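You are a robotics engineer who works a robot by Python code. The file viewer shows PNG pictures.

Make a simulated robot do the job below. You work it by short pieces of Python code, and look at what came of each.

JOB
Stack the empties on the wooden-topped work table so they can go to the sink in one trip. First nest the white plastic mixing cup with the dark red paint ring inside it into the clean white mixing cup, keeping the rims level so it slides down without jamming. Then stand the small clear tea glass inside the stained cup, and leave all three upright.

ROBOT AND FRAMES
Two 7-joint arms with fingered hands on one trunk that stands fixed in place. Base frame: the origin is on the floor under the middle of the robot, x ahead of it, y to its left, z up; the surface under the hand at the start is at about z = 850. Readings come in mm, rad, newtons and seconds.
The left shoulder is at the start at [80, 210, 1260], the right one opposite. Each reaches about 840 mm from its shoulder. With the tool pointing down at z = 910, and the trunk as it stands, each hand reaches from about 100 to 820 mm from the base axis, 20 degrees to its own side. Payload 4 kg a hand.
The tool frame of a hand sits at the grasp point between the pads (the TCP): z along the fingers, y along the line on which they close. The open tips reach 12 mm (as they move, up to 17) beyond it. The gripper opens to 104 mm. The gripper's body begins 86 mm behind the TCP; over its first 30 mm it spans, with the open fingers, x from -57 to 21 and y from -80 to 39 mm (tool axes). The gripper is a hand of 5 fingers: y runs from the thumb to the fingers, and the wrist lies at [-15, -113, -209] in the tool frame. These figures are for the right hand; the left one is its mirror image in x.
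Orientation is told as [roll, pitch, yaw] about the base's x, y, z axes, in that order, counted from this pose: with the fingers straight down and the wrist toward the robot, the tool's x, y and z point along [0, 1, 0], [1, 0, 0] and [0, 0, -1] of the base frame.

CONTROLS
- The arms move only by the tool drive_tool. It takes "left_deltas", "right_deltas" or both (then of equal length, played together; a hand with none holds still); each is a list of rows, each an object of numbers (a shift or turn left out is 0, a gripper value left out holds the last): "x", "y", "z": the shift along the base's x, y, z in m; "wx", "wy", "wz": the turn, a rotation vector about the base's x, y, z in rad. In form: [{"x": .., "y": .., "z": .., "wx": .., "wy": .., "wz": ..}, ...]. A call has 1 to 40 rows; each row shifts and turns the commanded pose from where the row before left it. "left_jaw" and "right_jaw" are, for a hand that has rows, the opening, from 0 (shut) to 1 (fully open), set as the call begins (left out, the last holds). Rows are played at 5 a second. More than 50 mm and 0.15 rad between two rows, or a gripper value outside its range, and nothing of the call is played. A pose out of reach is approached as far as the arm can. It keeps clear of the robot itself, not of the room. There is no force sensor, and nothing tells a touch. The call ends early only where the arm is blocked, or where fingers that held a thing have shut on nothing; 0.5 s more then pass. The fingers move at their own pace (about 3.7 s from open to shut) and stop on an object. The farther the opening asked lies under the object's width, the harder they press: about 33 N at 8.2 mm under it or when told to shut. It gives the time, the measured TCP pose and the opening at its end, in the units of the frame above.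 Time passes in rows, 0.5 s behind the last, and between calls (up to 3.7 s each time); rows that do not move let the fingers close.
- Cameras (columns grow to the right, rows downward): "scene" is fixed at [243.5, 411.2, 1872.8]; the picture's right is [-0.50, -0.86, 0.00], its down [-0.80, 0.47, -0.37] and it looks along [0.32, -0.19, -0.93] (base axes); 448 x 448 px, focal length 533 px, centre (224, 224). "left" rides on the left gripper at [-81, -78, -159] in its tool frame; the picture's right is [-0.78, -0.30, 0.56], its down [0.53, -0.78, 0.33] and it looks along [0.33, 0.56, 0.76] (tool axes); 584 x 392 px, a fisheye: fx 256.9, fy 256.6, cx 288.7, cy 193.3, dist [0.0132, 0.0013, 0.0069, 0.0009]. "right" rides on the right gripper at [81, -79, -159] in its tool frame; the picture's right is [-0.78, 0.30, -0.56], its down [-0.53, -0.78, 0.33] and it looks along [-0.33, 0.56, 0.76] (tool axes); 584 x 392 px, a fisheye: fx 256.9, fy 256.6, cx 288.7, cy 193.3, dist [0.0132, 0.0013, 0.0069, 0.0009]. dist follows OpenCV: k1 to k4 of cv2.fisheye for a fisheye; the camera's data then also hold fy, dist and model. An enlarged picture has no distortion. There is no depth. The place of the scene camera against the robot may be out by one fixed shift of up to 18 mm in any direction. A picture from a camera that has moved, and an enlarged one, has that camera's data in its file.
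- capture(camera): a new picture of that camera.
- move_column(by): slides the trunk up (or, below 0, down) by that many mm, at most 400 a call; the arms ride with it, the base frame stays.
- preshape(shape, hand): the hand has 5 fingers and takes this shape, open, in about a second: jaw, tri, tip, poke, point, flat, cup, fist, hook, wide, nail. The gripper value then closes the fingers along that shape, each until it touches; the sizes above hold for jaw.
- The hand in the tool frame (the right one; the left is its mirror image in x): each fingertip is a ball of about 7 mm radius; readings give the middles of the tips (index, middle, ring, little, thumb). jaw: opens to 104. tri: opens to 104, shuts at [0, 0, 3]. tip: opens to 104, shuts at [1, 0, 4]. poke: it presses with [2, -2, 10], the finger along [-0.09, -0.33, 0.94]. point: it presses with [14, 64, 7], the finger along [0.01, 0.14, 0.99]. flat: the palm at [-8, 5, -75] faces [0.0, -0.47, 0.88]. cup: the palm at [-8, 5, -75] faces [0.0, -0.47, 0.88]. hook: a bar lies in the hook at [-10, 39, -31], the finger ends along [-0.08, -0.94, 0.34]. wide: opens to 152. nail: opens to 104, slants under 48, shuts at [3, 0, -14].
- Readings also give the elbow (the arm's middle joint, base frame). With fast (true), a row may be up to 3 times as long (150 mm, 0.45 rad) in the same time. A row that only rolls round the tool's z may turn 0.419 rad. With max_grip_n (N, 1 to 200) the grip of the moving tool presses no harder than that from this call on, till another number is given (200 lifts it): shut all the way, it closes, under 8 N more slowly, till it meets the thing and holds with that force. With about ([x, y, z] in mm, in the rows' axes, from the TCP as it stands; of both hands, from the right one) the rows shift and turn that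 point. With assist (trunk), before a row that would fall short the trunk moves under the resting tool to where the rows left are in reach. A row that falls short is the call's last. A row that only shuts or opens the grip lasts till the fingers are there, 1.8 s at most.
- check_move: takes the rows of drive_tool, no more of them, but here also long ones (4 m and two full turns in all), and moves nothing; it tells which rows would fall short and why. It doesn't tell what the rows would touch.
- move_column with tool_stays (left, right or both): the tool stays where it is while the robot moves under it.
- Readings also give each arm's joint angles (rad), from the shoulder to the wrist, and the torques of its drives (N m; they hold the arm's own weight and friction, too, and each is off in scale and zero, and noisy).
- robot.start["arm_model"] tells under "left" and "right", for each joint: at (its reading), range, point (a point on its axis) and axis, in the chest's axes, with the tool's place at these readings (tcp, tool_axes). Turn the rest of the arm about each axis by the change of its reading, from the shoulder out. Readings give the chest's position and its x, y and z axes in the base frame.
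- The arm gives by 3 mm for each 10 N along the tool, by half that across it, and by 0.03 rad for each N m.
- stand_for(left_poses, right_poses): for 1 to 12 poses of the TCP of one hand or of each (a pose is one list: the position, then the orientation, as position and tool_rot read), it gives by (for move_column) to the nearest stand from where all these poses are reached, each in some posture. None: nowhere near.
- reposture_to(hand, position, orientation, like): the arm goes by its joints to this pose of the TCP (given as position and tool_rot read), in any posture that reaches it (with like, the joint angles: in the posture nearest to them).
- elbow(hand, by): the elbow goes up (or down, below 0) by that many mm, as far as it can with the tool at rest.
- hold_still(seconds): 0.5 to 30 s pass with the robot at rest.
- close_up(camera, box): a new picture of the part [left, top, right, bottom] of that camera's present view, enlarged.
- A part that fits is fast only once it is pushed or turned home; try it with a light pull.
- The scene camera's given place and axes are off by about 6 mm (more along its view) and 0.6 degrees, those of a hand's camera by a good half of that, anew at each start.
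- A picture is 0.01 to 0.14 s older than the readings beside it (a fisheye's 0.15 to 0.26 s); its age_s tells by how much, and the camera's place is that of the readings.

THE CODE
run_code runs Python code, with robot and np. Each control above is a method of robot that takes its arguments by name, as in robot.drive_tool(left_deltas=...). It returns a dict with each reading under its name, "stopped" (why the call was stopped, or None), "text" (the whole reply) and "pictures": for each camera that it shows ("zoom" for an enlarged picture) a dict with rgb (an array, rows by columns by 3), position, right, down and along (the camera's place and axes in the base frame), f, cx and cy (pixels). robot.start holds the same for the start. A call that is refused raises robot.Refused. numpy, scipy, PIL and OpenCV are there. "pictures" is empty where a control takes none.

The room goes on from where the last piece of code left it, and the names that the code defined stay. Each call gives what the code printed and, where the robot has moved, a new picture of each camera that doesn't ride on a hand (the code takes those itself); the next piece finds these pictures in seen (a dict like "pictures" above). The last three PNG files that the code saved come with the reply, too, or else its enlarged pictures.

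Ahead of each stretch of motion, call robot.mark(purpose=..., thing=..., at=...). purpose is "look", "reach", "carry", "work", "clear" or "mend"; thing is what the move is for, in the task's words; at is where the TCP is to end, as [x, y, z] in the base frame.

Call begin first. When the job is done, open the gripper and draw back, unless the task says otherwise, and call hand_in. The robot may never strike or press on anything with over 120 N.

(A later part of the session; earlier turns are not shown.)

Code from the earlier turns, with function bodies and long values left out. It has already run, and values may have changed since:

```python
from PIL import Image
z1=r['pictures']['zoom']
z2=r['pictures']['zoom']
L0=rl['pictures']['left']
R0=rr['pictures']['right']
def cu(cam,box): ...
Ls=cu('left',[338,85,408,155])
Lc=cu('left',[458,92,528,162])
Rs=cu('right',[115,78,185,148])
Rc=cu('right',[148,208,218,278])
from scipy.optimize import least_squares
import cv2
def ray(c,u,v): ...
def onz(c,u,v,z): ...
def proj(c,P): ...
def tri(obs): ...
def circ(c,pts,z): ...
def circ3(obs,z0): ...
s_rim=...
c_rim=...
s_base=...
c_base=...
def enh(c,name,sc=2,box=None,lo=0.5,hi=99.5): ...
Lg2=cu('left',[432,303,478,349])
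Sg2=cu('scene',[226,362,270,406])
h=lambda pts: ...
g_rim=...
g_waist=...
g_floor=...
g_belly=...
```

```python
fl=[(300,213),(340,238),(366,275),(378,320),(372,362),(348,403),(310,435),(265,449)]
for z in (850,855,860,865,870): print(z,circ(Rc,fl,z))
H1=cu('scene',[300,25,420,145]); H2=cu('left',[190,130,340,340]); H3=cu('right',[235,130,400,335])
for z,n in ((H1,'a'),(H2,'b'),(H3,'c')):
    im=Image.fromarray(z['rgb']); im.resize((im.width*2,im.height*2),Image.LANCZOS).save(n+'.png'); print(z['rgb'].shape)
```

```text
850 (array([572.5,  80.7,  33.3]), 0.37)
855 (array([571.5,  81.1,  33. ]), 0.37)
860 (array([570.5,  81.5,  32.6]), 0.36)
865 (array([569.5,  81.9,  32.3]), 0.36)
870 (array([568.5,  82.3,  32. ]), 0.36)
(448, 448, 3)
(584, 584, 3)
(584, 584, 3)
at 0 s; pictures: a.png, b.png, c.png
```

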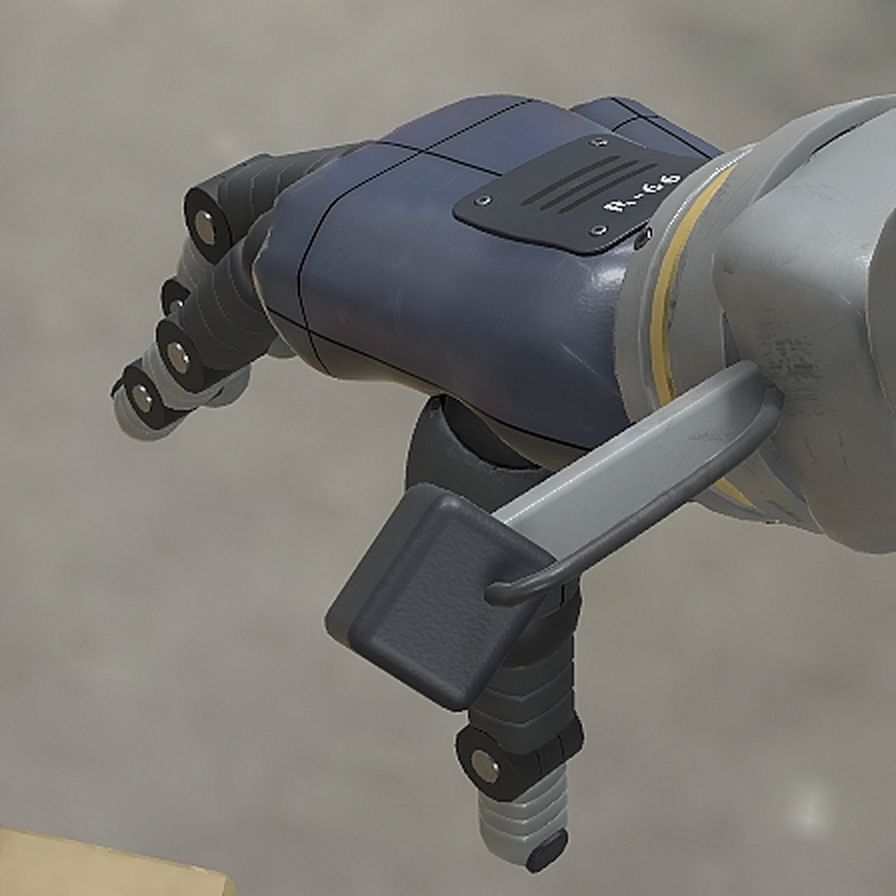

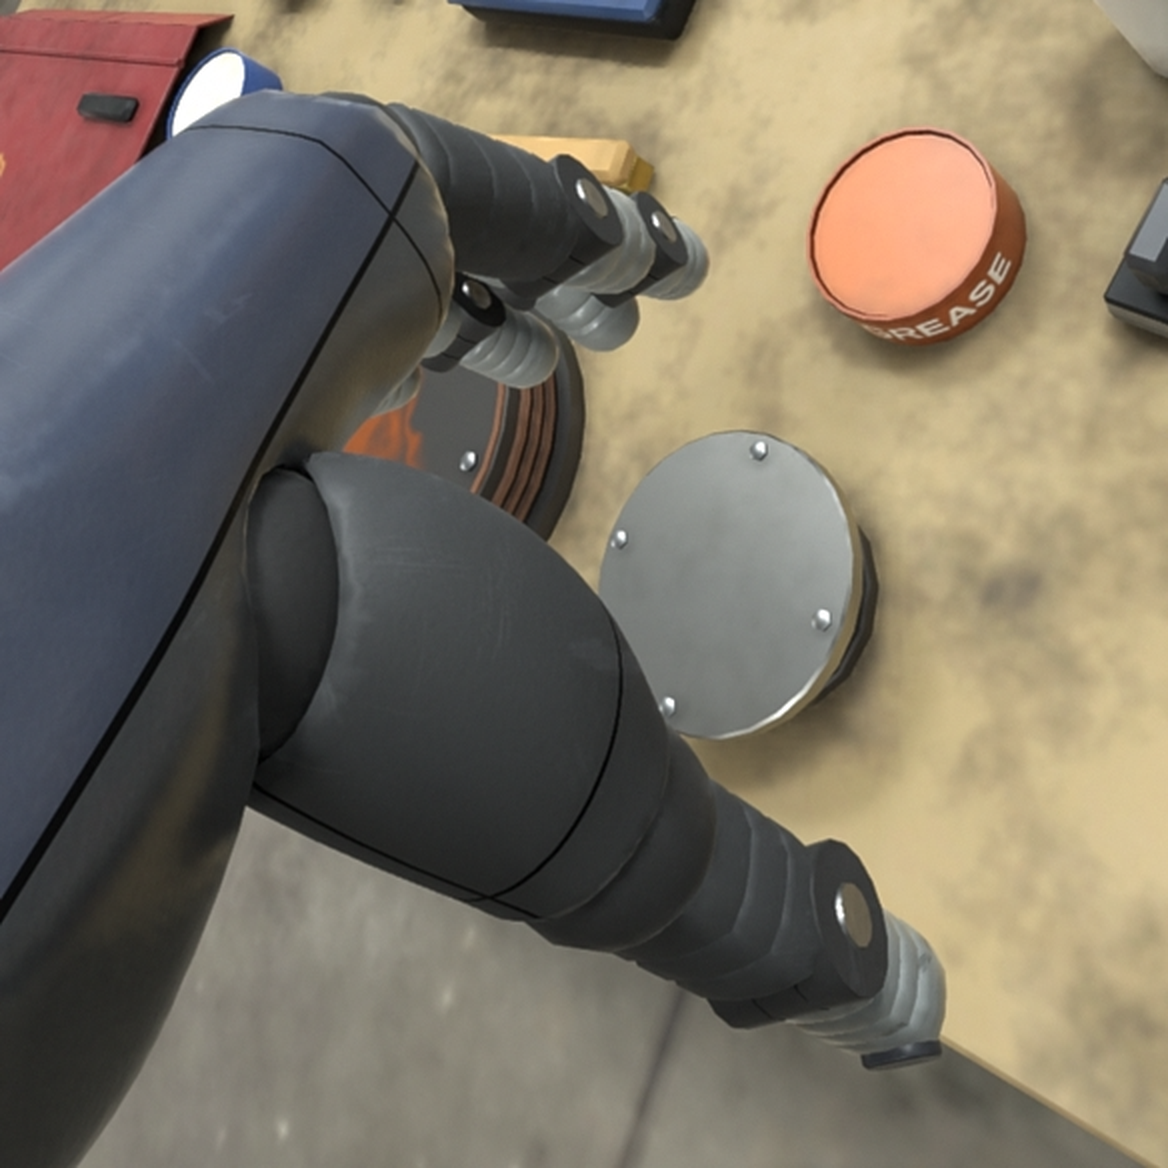

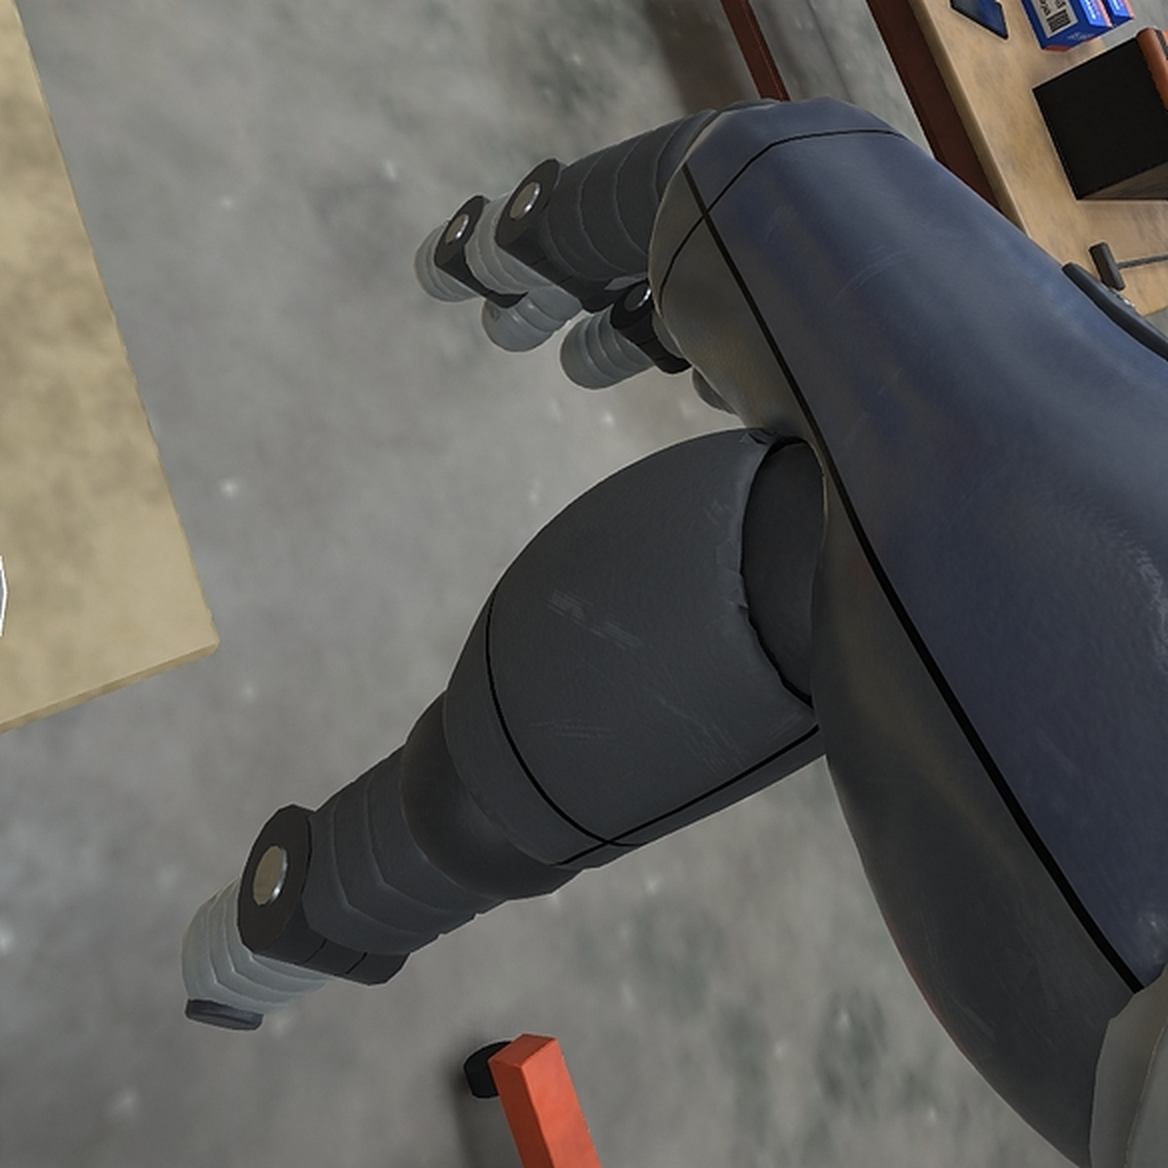

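```python
from scipy.spatial.transform import Rotation as Rot, Slerp
from scipy.interpolate import PchipInterpolator, CubicSpline
R00=np.array([[0,1,0],[1,0,0],[0,0,-1.]]).T
def Rm(rpy): return Rot.from_euler('xyz',rpy).as_matrix()@R00
def row(dp,w=(0,0,0)): return dict(x=float(dp[0])/1e3,y=float(dp[1])/1e3,z=float(dp[2])/1e3,wx=float(w[0]),wy=float(w[1]),wz=float(w[2]))
def rows_from(P,E):
    out=[]
    for i in range(1,len(P)):
        w=(Rot.from_euler('xyz',E[i])*Rot.from_euler('xyz',E[i-1]).inv()).as_rotvec()
        out.append(row(np.array(P[i],float)-np.array(P[i-1],float),w))
    return out
st=robot.start
pL=np.array(st['left_position']);pR=np.array(st['right_position'])
P=[pL,(757,271,1010),(757,271,948),(757,271,1000),(640,160,1080),(566,80,1080),(566,80,968),(566,80,1020),(296,350,1000),(296,350,933),(320,330,1050),(566,80,1090),(566,80,955)]
for ys in ([0,0,0,0,-.2,-.3,-.3,-.3,0,0,0,-.3,-.3],[0]*13,[0,0,0,0,-.2,-.3,-.3,-.3,-.6,-.6,-.6,-.6,-.6],[0,0,0,0,-.2,-.3,-.3,-.3,.5,.5,.5,-.3,-.3]):
    print(ys);print(robot.check_move(left_deltas=rows_from(P,[(0,0,y) for y in ys]),right_deltas=rows_from([pR]+[(560,-170,1000)]*12,[(0,0,0)]+[(0,-0.5,0.9)]*12))['text'])
def campose(hand,p,e):
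    c0,p0,e0=(L0,st['left_position'],st['left_tool_rot']) if hand=='left' else (R0,st['right_position'],st['right_tool_rot'])
    M=Rm(e)@Rm(e0).T; c=dict(c0); c['position']=np.array(p)+M@(c0['position']-np.array(p0))
    for k in ('right','down','along'): c[k]=M@c0[k]
    return c
for p,e in (((560,-170,1000),(0,-0.5,0.9)),((640,-130,1000),(0,-0.5,1.0)),((660,-130,1000),(0,-0.5,1.2)),((660,-130,1000),(0.3,-0.4,1.0)),((660,-150,1000),(0.6,-0.3,0.8))):
    c=campose('right',p,e); print(p,e,c['position'].round(),proj(c,[(566,80,850),(566,80,975),(566,80,1100)]).round().tolist())
```

```text
[0, 0, 0, 0, -0.2, -0.3, -0.3, -0.3, 0, 0, 0, -0.3, -0.3]
every row is in reach
left fingertips at the last pose, as now bent (base frame): [[618.0, 56.0, 953.0], [624.0, 72.0, 952.0], [630.0, 88.0, 956.0], [632.0, 104.0, 975.0], [508.0, 97.0, 954.0]]
right fingertips at the last pose, as now bent (base frame): [[586.0, -126.0, 1026.0], [601.0, -136.0, 1026.0], [613.0, -148.0, 1029.0], [618.0, -166.0, 1045.0], [527.0, -211.0, 971.0]]
[0, 0, 0, 0, 0, 0, 0, 0, 0, 0, 0, 0, 0]
every row is in reach
left fingertips at the last pose, as now bent (base frame): [[623.0, 73.0, 953.0], [624.0, 90.0, 952.0], [625.0, 107.0, 956.0], [622.0, 122.0, 975.0], [506.0, 79.0, 954.0]]
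right fingertips at the last pose, as now bent (base frame): [[586.0, -126.0, 1026.0], [601.0, -136.0, 1026.0], [613.0, -148.0, 1029.0], [618.0, -166.0, 1045.0], [527.0, -211.0, 971.0]]
[0, 0, 0, 0, -0.2, -0.3, -0.3, -0.3, -0.6, -0.6, -0.6, -0.6, -0.6]
every row is in reach
left fingertips at the last pose, as now bent (base frame): [[609.0, 42.0, 953.0], [620.0, 55.0, 952.0], [630.0, 69.0, 956.0], [636.0, 83.0, 975.0], [516.0, 113.0, 954.0]]
right fingertips at the last pose, as now bent (base frame): [[586.0, -126.0, 1026.0], [601.0, -136.0, 1026.0], [613.0, -148.0, 1029.0], [618.0, -166.0, 1045.0], [527.0, -211.0, 971.0]]
[0, 0, 0, 0, -0.2, -0.3, -0.3, -0.3, 0.5, 0.5, 0.5, -0.3, -0.3]
every row is in reach
left fingertips at the last pose, as now bent (base frame): [[618.0, 56.0, 953.0], [624.0, 72.0, 952.0], [630.0, 88.0, 956.0], [632.0, 104.0, 975.0], [508.0, 97.0, 954.0]]
right fingertips at the last pose, as now bent (base frame): [[586.0, -126.0, 1026.0], [601.0, -136.0, 1026.0], [613.0, -148.0, 1029.0], [618.0, -166.0, 1045.0], [527.0, -211.0, 971.0]]
(560, -170, 1000) (0, -0.5, 0.9) [ 406. -232. 1103.] [[154.0, 163.0], [189.0, 98.0], [242.0, 22.0]]
(640, -130, 1000) (0, -0.5, 1.0) [ 493. -207. 1103.] [[121.0, 173.0], [155.0, 98.0], [213.0, 4.0]]
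(660, -130, 1000) (0, -0.5, 1.2) [ 531. -235. 1103.] [[136.0, 170.0], [171.0, 99.0], [227.0, 13.0]]
(660, -130, 1000) (0.3, -0.4, 1.0) [ 558. -231. 1133.] [[149.0, 195.0], [157.0, 122.0], [180.0, 25.0]]
(660, -150, 1000) (0.6, -0.3, 0.8) [ 588. -256. 1147.] [[164.0, 217.0], [148.0, 152.0], [135.0, 62.0]]
at 0 s; pictures: scene
```

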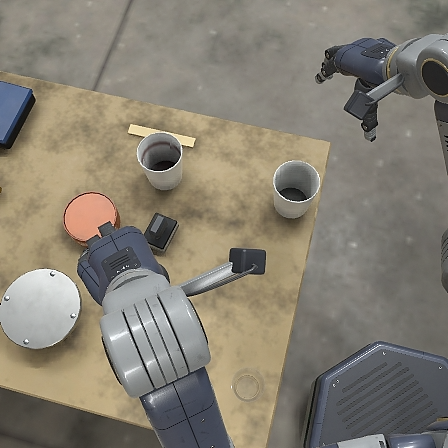

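```python
cmd={'left':[np.array(st['left_position'],float),np.array(st['left_tool_rot'],float)],'right':[np.array(st['right_position'],float),np.array(st['right_tool_rot'],float)]}
def path(hand,pts,e1,n,erange=(0,1)):
    p0,e0=cmd[hand]; C=np.array([p0]+[np.array(p,float) for p in pts])
    e1=e0 if e1 is None else np.array(e1,float)
    from scipy.interpolate import BSpline
    k=min(2,len(C)-1); kn=np.r_[[0]*k,np.linspace(0,1,len(C)-k+1),[1]*k]
    D=BSpline(kn,C,k)(np.linspace(0,1,600)); L=np.r_[0,np.cumsum(np.linalg.norm(np.diff(D,axis=0),axis=1))]
    t=np.linspace(0,1,n+1); u=(1-np.cos(np.pi*t))/2
    P=np.array([np.interp(u*L[-1],L,D[:,i]) for i in range(3)]).T
    ue=np.clip((u-erange[0])/(erange[1]-erange[0]),0,1)
    if erange!=(0,1): ue=0.5*ue+0.5*(1-np.cos(np.pi*ue))/2
    E=e0+np.outer(ue,e1-e0)
    return P,E
def show(r,hands=('left',)):
    print('t',r['t'],'stopped',r['stopped'])
    for h_ in hands:
        for k in ('position','tool_rot','gripper_width','fingertips','joint angles','joint torques','elbow'): print(' ',h_,k,r.get(h_+'_'+k))
    print('  chest',r.get('chest position'))
def drive(left=None,right=None,**kw):
    global last
    a={}
    for h_,v in (('left',left),('right',right)):
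        if v is not None: a[h_+'_deltas']=rows_from(*v)
    r=robot.drive_tool(**a,**kw)
    for h_,v in (('left',left),('right',right)):
        if v is not None: cmd[h_]=[np.array(v[0][-1],float),np.array(v[1][-1],float)]
    last=r; show(r,[h_ for h_,v in (('left',left),('right',right)) if v is not None])
    if r['stopped']: print(r['text'])
    return r
STAINED='white plastic mixing cup with the dark red paint ring'
a=path('left',[(735,281,1100),(757,271,1005)],(0,0,0),17)
b=path('right',[(580,-140,1150),(630,-170,1010)],(0.25,-0.5,0.95),17)
t=robot.check_move(left_deltas=rows_from(*a),right_deltas=rows_from(*b))['text']; print(t)
if t.startswith('every row'):
    robot.mark(purpose='reach',thing=STAINED,at=[757,271,1005])
    r=robot.preshape(shape='tri',hand='left'); show(r)
    r=drive(a,b)
    L1=robot.capture(camera='left')['pictures']['left']; R1=robot.capture(camera='right')['pictures']['right']; r1=r
    Image.fromarray(L1['rgb']).resize((1168,784),Image.LANCZOS).save('a.png')
    Image.fromarray(R1['rgb']).resize((1168,784),Image.LANCZOS).save('b.png')
```

```text
every row is in reach
left fingertips at the last pose, as now bent (base frame): [[814.0, 264.0, 1003.0], [815.0, 281.0, 1002.0], [816.0, 298.0, 1006.0], [813.0, 313.0, 1025.0], [697.0, 271.0, 1004.0]]
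right fingertips at the last pose, as now bent (base frame): [[653.0, -125.0, 1037.0], [669.0, -132.0, 1033.0], [683.0, -142.0, 1033.0], [693.0, -160.0, 1045.0], [599.0, -212.0, 981.0]]
t 0.9 stopped None
  left position [442.2, 416.6, 1251.5]
  left tool_rot [-0.002, 0.002, 0.0]
  left gripper_width 101.9
  left fingertips [[-7.8, 57.9, 2.7], [9.1, 59.2, 3.9], [24.2, -8.0, -50.0], [37.3, -7.7, -55.5], [-0.4, -59.2, 1.8]]
  left joint angles [1.127, 1.41, -0.475, 1.611, 1.154, -2.016, 0.115]
  left joint torques [-0.38, 11.49, 2.29, 1.35, -0.25, 0.79, -0.03]
  left elbow [199.0, 480.0, 1194.4]
  chest [3.0, 2.6, 1260.4]
t 5.5 stopped None
  left position [755.8, 270.0, 1006.7]
  left tool_rot [0.001, -0.003, -0.002]
  left gripper_width 101.9
  left fingertips [[-7.8, 57.9, 2.7], [9.1, 59.2, 3.9], [25.0, -7.8, -55.0], [36.5, -7.9, -60.8], [0.3, -60.2, 1.1]]
  left joint angles [0.367, 1.325, -0.96, 0.572, 0.855, -1.019, 0.11]
  left joint torques [0.37, 15.69, 1.85, 4.73, -0.15, 0.73, -0.07]
  left elbow [341.6, 327.0, 1174.9]
  right position [627.2, -172.0, 1010.7]
  right tool_rot [0.255, -0.499, 0.942]
  right gripper_width 103.5
  right fingertips [[5.5, 58.6, 2.9], [-10.6, 58.8, 4.3], [-27.3, 58.9, 0.5], [-42.5, 57.3, -18.7], [-0.3, -59.4, 1.7]]
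  right joint angles [-0.049, 1.042, 0.951, 0.883, 0.394, -1.801, -1.356]
  right joint torques [1.36, 15.87, -1.87, 5.62, 1.41, -0.1, 0.16]
  right elbow [332.2, -180.3, 1101.2]
  chest [4.4, -0.3, 1259.8]
at 5 s; pictures: scene, a.png, b.png
```

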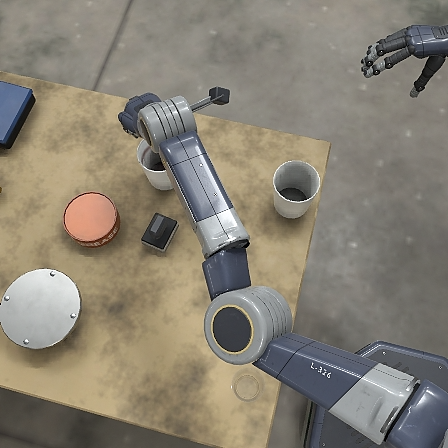

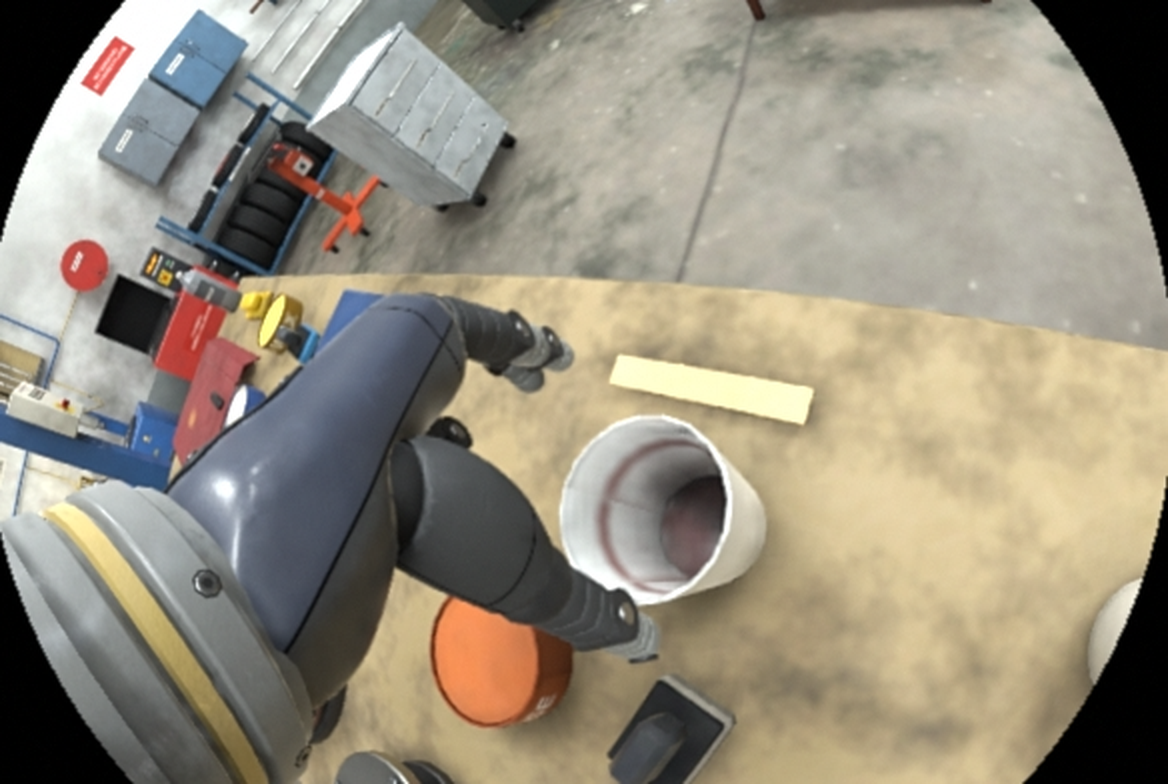

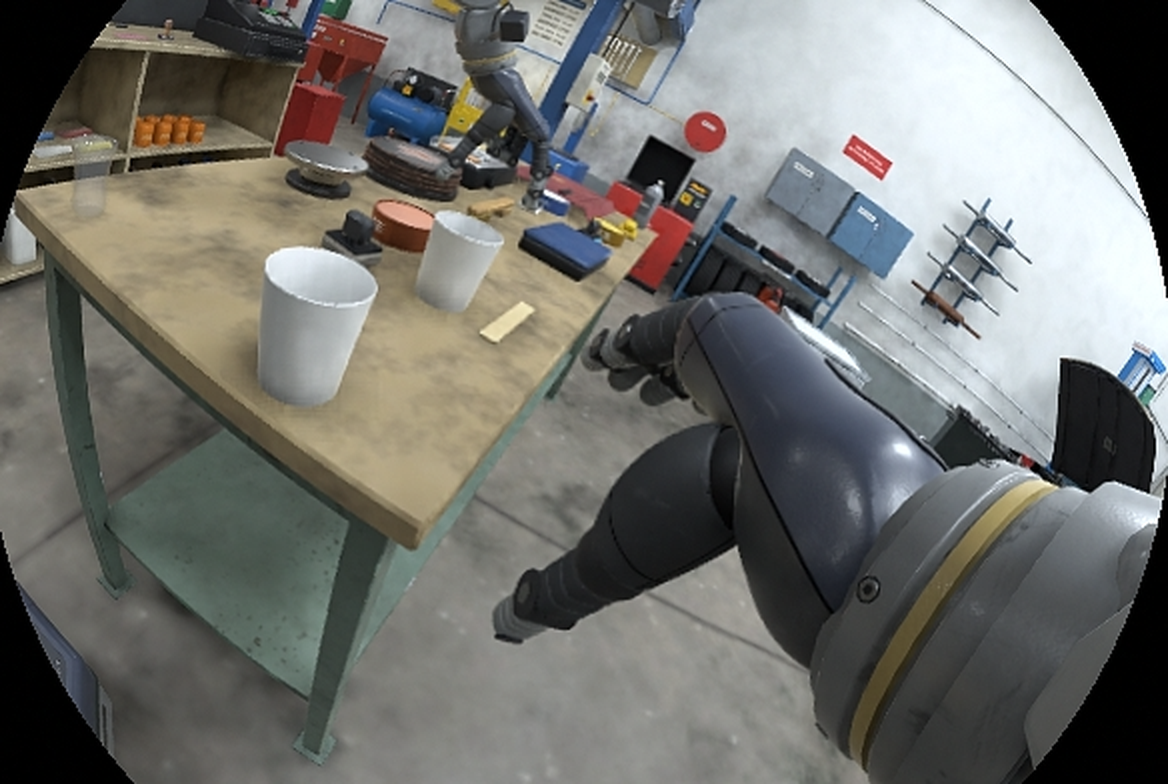

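```python
def sv(z,n,sc=2):
    im=Image.fromarray(z['rgb']); im.resize((int(im.width*sc),int(im.height*sc)),Image.LANCZOS).save(n+'.png')
Ls1=cu('left',[268,192,392,316]); Rs1=cu('right',[195,65,290,160]); Rc1=cu('right',[112,117,202,207])
sv(Ls1,'a');sv(Rs1,'b');sv(Rc1,'c')
```

```text
at 5 s; pictures: a.png, b.png, c.png
```

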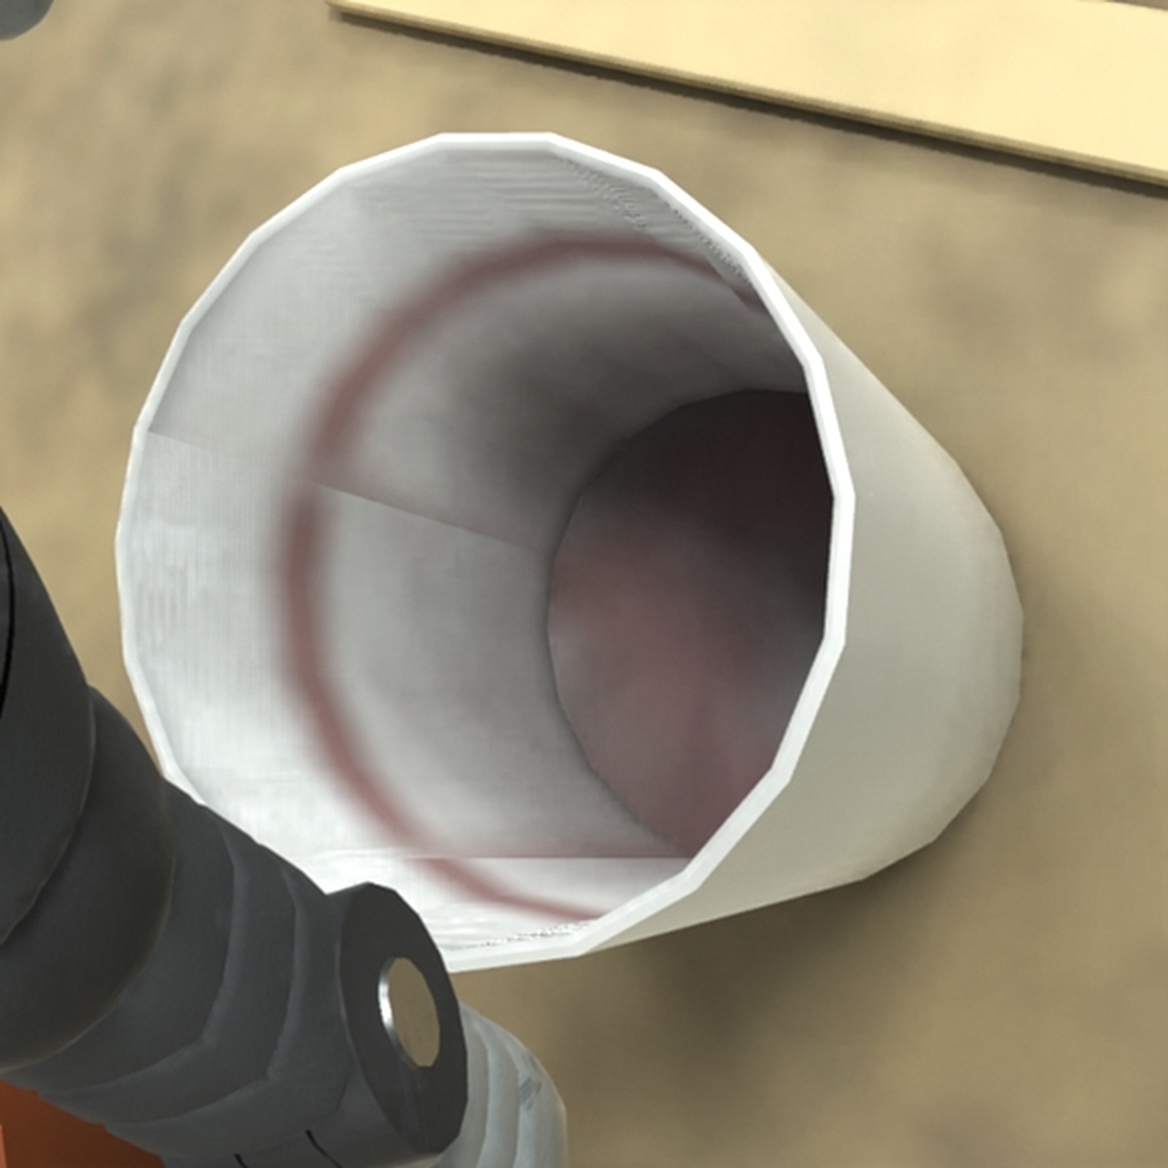

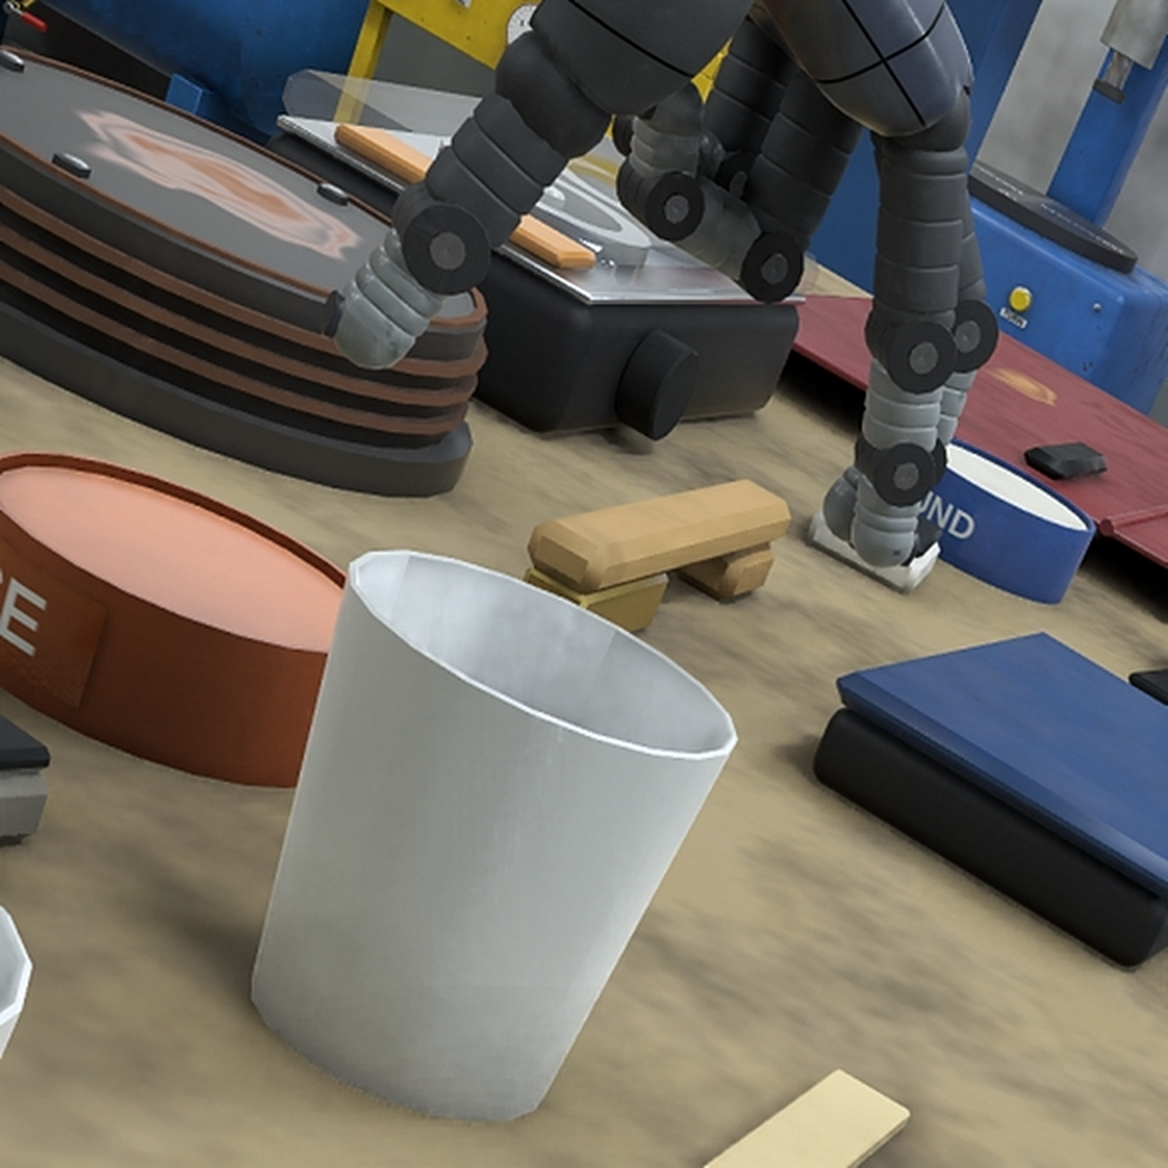

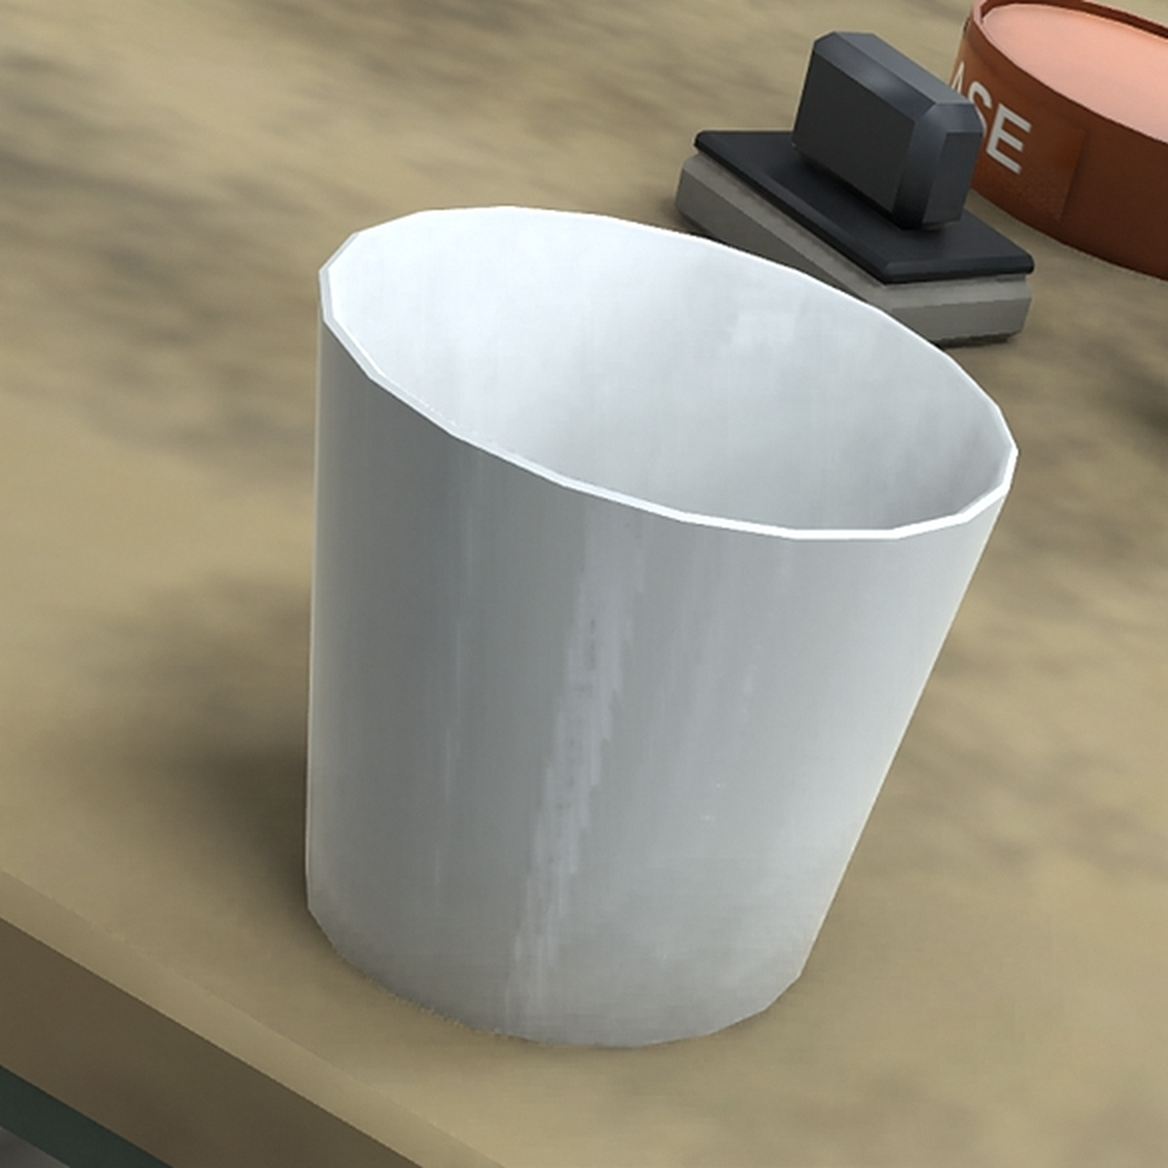

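```python
Rg1=cu('right',[25,62,75,112]); print({k:v for k,v in Rg1.items() if k!='rgb'})
Lf1=cu('left',[240,150,300,210]); Lt1=cu('left',[285,285,345,345])
sv(Rg1,'a');sv(Lf1,'b',1);sv(Lt1,'c',1)
```

```text
{'position': array([ 509.7, -271. , 1125.6]), 'right': array([ 0.7759, -0.4471,  0.4451]), 'down': array([ 0.0796, -0.6306, -0.772 ]), 'along': array([ 0.6259,  0.6344, -0.4537]), 'f': 861.0, 'cx': 1552.4, 'cy': 863.1, 'age_s': 0.191}
at 5 s; pictures: a.png, b.png, c.png
```

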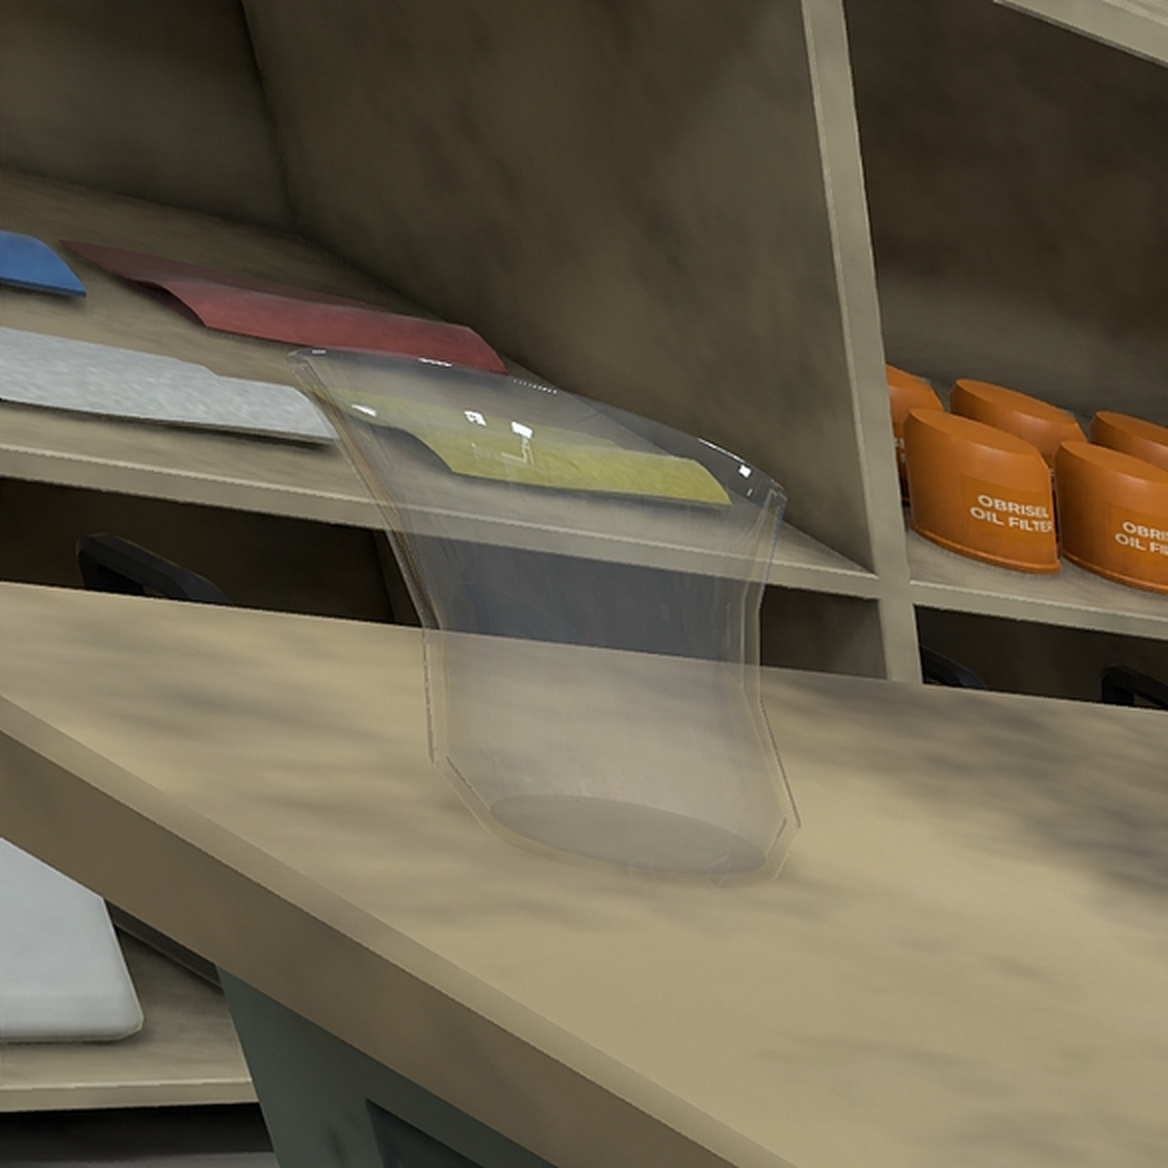

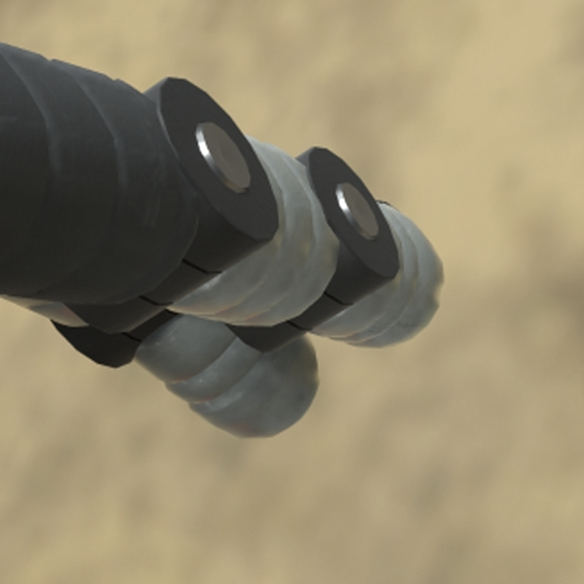

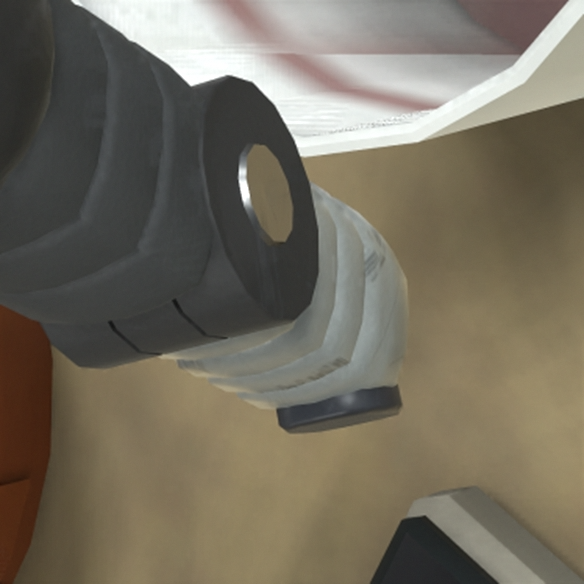

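```python
# observations: (cam group, station, picture, circle name, pts)
OB=[]
for k in 'SLR':
    OB+=[(k,k+'0',s_rim[k][0],'s_rim',s_rim[k][1]),(k,k+'0',c_rim[k][0],'c_rim',c_rim[k][1]),(k,k+'0',s_base[k][0],'s_base',s_base[k][1]),(k,k+'0',c_base[k][0],'c_base',c_base[k][1])]
for k in 'SL':
    for n,d in (('g_rim',g_rim),('g_waist',g_waist),('g_belly',g_belly),('g_floor',g_floor)): OB.append((k,k+'0',d[k][0],n,d[k][1]))
OB.append(('L','L1',Ls1,'s_rim',h([(442,134),(551,133),(657,171),(751,246),(822,358),(854,494),(845,639),(792,778),(697,887),(578,955),(165,775),(125,667),(116,549),(136,431),(181,323),(249,235),(338,170)])))
OB.append(('L','L1',Ls1,'s_base',h([(958,465),(1002,534),(1023,615),(1018,700),(988,778),(935,840),(865,878)])))
OB.append(('L','L1',Ls1,'s_floor',h([(750,390),(682,405),(622,441),(578,495),(552,563),(548,637),(565,712),(603,781),(660,833)])))
OB.append(('R','R0',Rc,'c_floor',fl))
OB.append(('R','R1',Rs1,'s_rim',h([(349,565),(369,552),(409,551),(462,561),(521,581),(581,608),(638,640),(687,677),(723,711),(737,740),(726,754),(694,759),(641,752),(575,732),(503,701),(437,664),(386,625),(356,592)])))
OB.append(('R','R1',Rs1,'s_base',h([(251,998),(268,1027),(305,1059),(356,1088),(413,1109),(467,1120),(512,1120),(538,1108)])))
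OB.append(('R','R1',Rc1,'c_rim',h([(319,271),(356,231),(422,211),(508,206),(603,215),(702,238),(796,269),(879,310),(948,356),(996,405),(1018,451),(1008,492),(968,523),(895,538),(795,539),(680,520),(561,485),(453,437),(370,379),(325,322)])))
OB.append(('R','R1',Rc1,'c_base',h([(309,905),(336,953),(390,994),(464,1026),(549,1045),(635,1047),(710,1034),(767,1009),(801,974)])))
OB.append(('R','R1',Rg1,'g_floor',h([(489,807),(520,797),(580,795),(660,807),(730,832),(765,858),(740,873),(680,874),(600,860),(530,837)])))
OB.append(('R','R1',Rg1,'g_rim',h([(288,357),(320,347),(380,349),(440,358),(540,382),(640,416),(720,449),(770,478),(788,497)])))
def tipw(r,i,hand='left'): return np.array(r[hand+'_position'])+Rm(r[hand+'_tool_rot'])@np.array(r[hand+'_fingertips'][i])
PT=[('L','L1',Lf1,tipw(r1,0),(367,275),1.0),('L','L1',Lf1,tipw(r1,1),(244,364),1.0),('L','L1',Lt1,tipw(r1,4),(318,303),1.5),('R','R1',Rs1,tipw(r1,0),(442,268),1.2),('R','R1',Rs1,tipw(r1,4),(187.5,165),1.5)]
for g,s_,c,P,uv,w in PT: print(proj(c,P).round(),uv,c['f'])
x0=dict(z0=850,sx=757,sy=271,cx=566,cy=80,gx=296,gy=350,sH=107,cH=107,sR=44.5,cR=44.5,sB=35.5,cB=35.5,sF=3,cF=3,sFR=33,cFR=33,gH=90,gR=29,gW=45,gWR=19,gB=15,gBR=24,gF=4,gFR=18)
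def circle(n,o):
    a=n[0]; z0=o['z0']; cxy=(o[a+'x'],o[a+'y'])
    return {'rim':lambda:(cxy,z0+o[a+'H'],o[a+'R']),'base':lambda:(cxy,z0,o[a+'B']),'floor':lambda:(cxy,z0+o[a+'F'],o[a+'FR']),'waist':lambda:(cxy,z0+o['gW'],o['gWR']),'belly':lambda:(cxy,z0+o['gB'],o['gBR'])}[n[2:]]()
def corr(c,d):
    A=np.c_[c['right'],c['down'],c['along']]; c=dict(c); c['position']=c['position']+A@d[:3]
    B=A@Rot.from_rotvec(d[3:]*1e-3).as_matrix(); c['right'],c['down'],c['along']=B.T; return c
def circres(c,pts,cxy,z,R):
    p=np.array(pts,float); D=np.outer((p[:,0]-c['cx'])/c['f'],c['right'])+np.outer((p[:,1]-c['cy'])/c['f'],c['down'])+c['along']; D/=np.linalg.norm(D,axis=1)[:,None]
    Q=c['position']+D*((z-c['position'][2])/D[:,2])[:,None]; v=Q[:,:2]-cxy; rr=np.linalg.norm(v,axis=1); u=v/rr[:,None]
    T=np.c_[-u[:,1],u[:,0],0*rr]; N=np.cross(D,T); N/=np.linalg.norm(N,axis=1)[:,None]
    return (rr-R)*np.abs((N[:,:2]*u).sum(1))
def BA():
    global G,ST,O
    keys=list(x0); sts=sorted({o[1] for o in OB if o[0]!='S'}|{p[1] for p in PT if p[0]!='S'})
    pri={'L':np.array([2,2,3,4,4,4.]),'R':np.array([2,2,3,4,4,4.]),'S':np.array([10,10,12,7,7,7.])}; sp=np.array([.4,.4,.4,1.5,1.5,1.5])
    def un(x):
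        o=dict(zip(keys,x)); i=len(keys); g={k:x[i+6*j:i+6*j+6] for j,k in enumerate('LRS')}; i+=18
        s_={k:x[i+6*j:i+6*j+6] for j,k in enumerate(sts)}; return o,g,s_
    def f(x,verbose=False):
        o,g,s_=un(x); out=[g[k]/pri[k] for k in g]+[v/sp for v in s_.values()]
        for gr,stn,c,n,pts in OB:
            e=circres(corr(c,g[gr]+s_.get(stn,0)),pts,*circle(n,o)); out.append(e/(0.5 if gr=='S' else 0.3))
            if verbose: print(stn,n,round(float(np.sqrt((e**2).mean())),2),end='; ')
        for gr,stn,c,P,uv,w in PT:
            cc=corr(c,g[gr]+s_.get(stn,0)); e=np.cross(P-cc['position'],ray(cc,*uv)); out.append(e/w)
            if verbose: print(stn,'pt',round(float(np.linalg.norm(e)),2),end='; ')
        return np.concatenate(out)
    res=least_squares(f,np.r_[[x0[k] for k in keys],np.zeros(18+6*len(sts))]); O,G,ST=un(res.x); f(res.x,True)
    sd=np.sqrt(np.diag(np.linalg.pinv(res.jac.T@res.jac)))
    print(); print({k:(round(float(O[k]),1),round(float(sd[i]),1)) for i,k in enumerate(keys)}); print({k:v.round(1) for k,v in G.items()}); print({k:v.round(1) for k,v in ST.items()})
BA()
cc=corr(Ls1,G['L']+ST['L1'])
print('inner rim',circ(cc,h([(445,146),(548,146),(650,183),(738,256),(804,366),(834,497),(824,637),(773,769),(684,873),(570,938)]),O['z0']+O['sH']))
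```

```text
[[386. 283.]] (367, 275) 2178.6
[[266. 367.]] (244, 364) 2178.6
[[316. 286.]] (318, 303) 1905.8
[[436. 261.]] (442, 268) 1325.1
[[174. 154.]] (187.5, 165) 1325.1
S0 s_rim 0.64; S0 c_rim 0.49; S0 s_base 0.29; S0 c_base 0.55; L0 s_rim 0.17; L0 c_rim 0.26; L0 s_base 0.14; L0 c_base 0.35; R0 s_rim 0.21; R0 c_rim 0.18; R0 s_base 0.18; R0 c_base 0.19; S0 g_rim 0.12; S0 g_waist 0.28; S0 g_belly 0.16; S0 g_floor 0.23; L0 g_rim 0.12; L0 g_waist 0.28; L0 g_belly 0.13; L0 g_floor 0.34; L1 s_rim 0.1; L1 s_base 0.07; L1 s_floor 0.15; R0 c_floor 0.42; R1 s_rim 0.24; R1 s_base 0.14; R1 c_rim 0.14; R1 c_base 0.2; R1 g_floor 0.3; R1 g_rim 0.29; L1 pt 0.79; L1 pt 0.89; L1 pt 1.38; R1 pt 0.89; R1 pt 2.55; 
{'z0': (850.9, 0.8), 'sx': (757.1, 0.5), 'sy': (275.5, 0.6), 'cx': (567.8, 0.6), 'cy': (80.2, 0.7), 'gx': (297.5, 0.9), 'gy': (351.8, 0.9), 'sH': (99.6, 0.2), 'cH': (99.4, 0.3), 'sR': (44.8, 0.1), 'cR': (45.0, 0.1), 'sB': (36.0, 0.1), 'cB': (36.2, 0.1), 'sF': (3.1, 1.2), 'cF': (0.2, 1.2), 'sFR': (33.3, 0.4), 'cFR': (33.8, 0.2), 'gH': (84.2, 0.6), 'gR': (28.9, 0.1), 'gW': (38.6, 1.1), 'gWR': (19.3, 0.1), 'gB': (11.9, 1.4), 'gBR': (23.8, 0.1), 'gF': (1.2, 0.6), 'gFR': (18.3, 0.1)}
{'L': array([ 0.5, -0.9,  6. , -6.1,  0.1, -0.9]), 'R': array([-0. ,  1.2, -4.8,  1.9, -0.5, -9.5]), 'S': array([-8.7,  8.1,  6.4, -0.3, -7.2,  5.6])}
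{'L0': array([-0.3,  0. ,  0.3, -1. , -0.3, -0.4]), 'L1': array([ 0.3, -0.1, -0.2,  0.1,  0.4,  0.3]), 'R0': array([-0.2,  0.5,  0.1, -0.1,  0.1, -2.3]), 'R1': array([ 0.2, -0.4, -0.2,  0.4, -0.2,  1. ])}
inner rim (array([757.4, 276. ,  43.3]), 0.09)
at 5 s; pictures: none, as the robot has not moved
```

```python
robot.mark(purpose='reach',thing=STAINED,at=[757,276,944])
r=drive(path('left',[(757.2,276.2,985),(757.2,276.2,943.5)],(0,0,0),7))
A=cu('right',[195,75,290,170]); B=cu('left',[215,150,395,330]); sv(A,'a',1.5); sv(B,'b',1.5)
```

```text
t 7.2 stopped None
  left position [756.0, 275.0, 944.6]
  left tool_rot [-0.001, -0.003, -0.002]
  left gripper_width 101.9
  left fingertips [[-7.8, 57.9, 2.7], [9.1, 59.2, 3.9], [25.0, -7.8, -55.0], [36.5, -7.9, -60.8], [0.3, -60.2, 1.1]]
  left joint angles [0.34, 1.243, -0.946, 0.48, 0.841, -0.89, 0.054]
  left joint torques [-0.17, 15.3, 1.47, 4.69, -0.29, 0.92, -0.01]
  left elbow [337.4, 317.5, 1151.0]
  chest [4.6, -0.4, 1259.8]
at 7 s; pictures: scene, a.png, b.png
```

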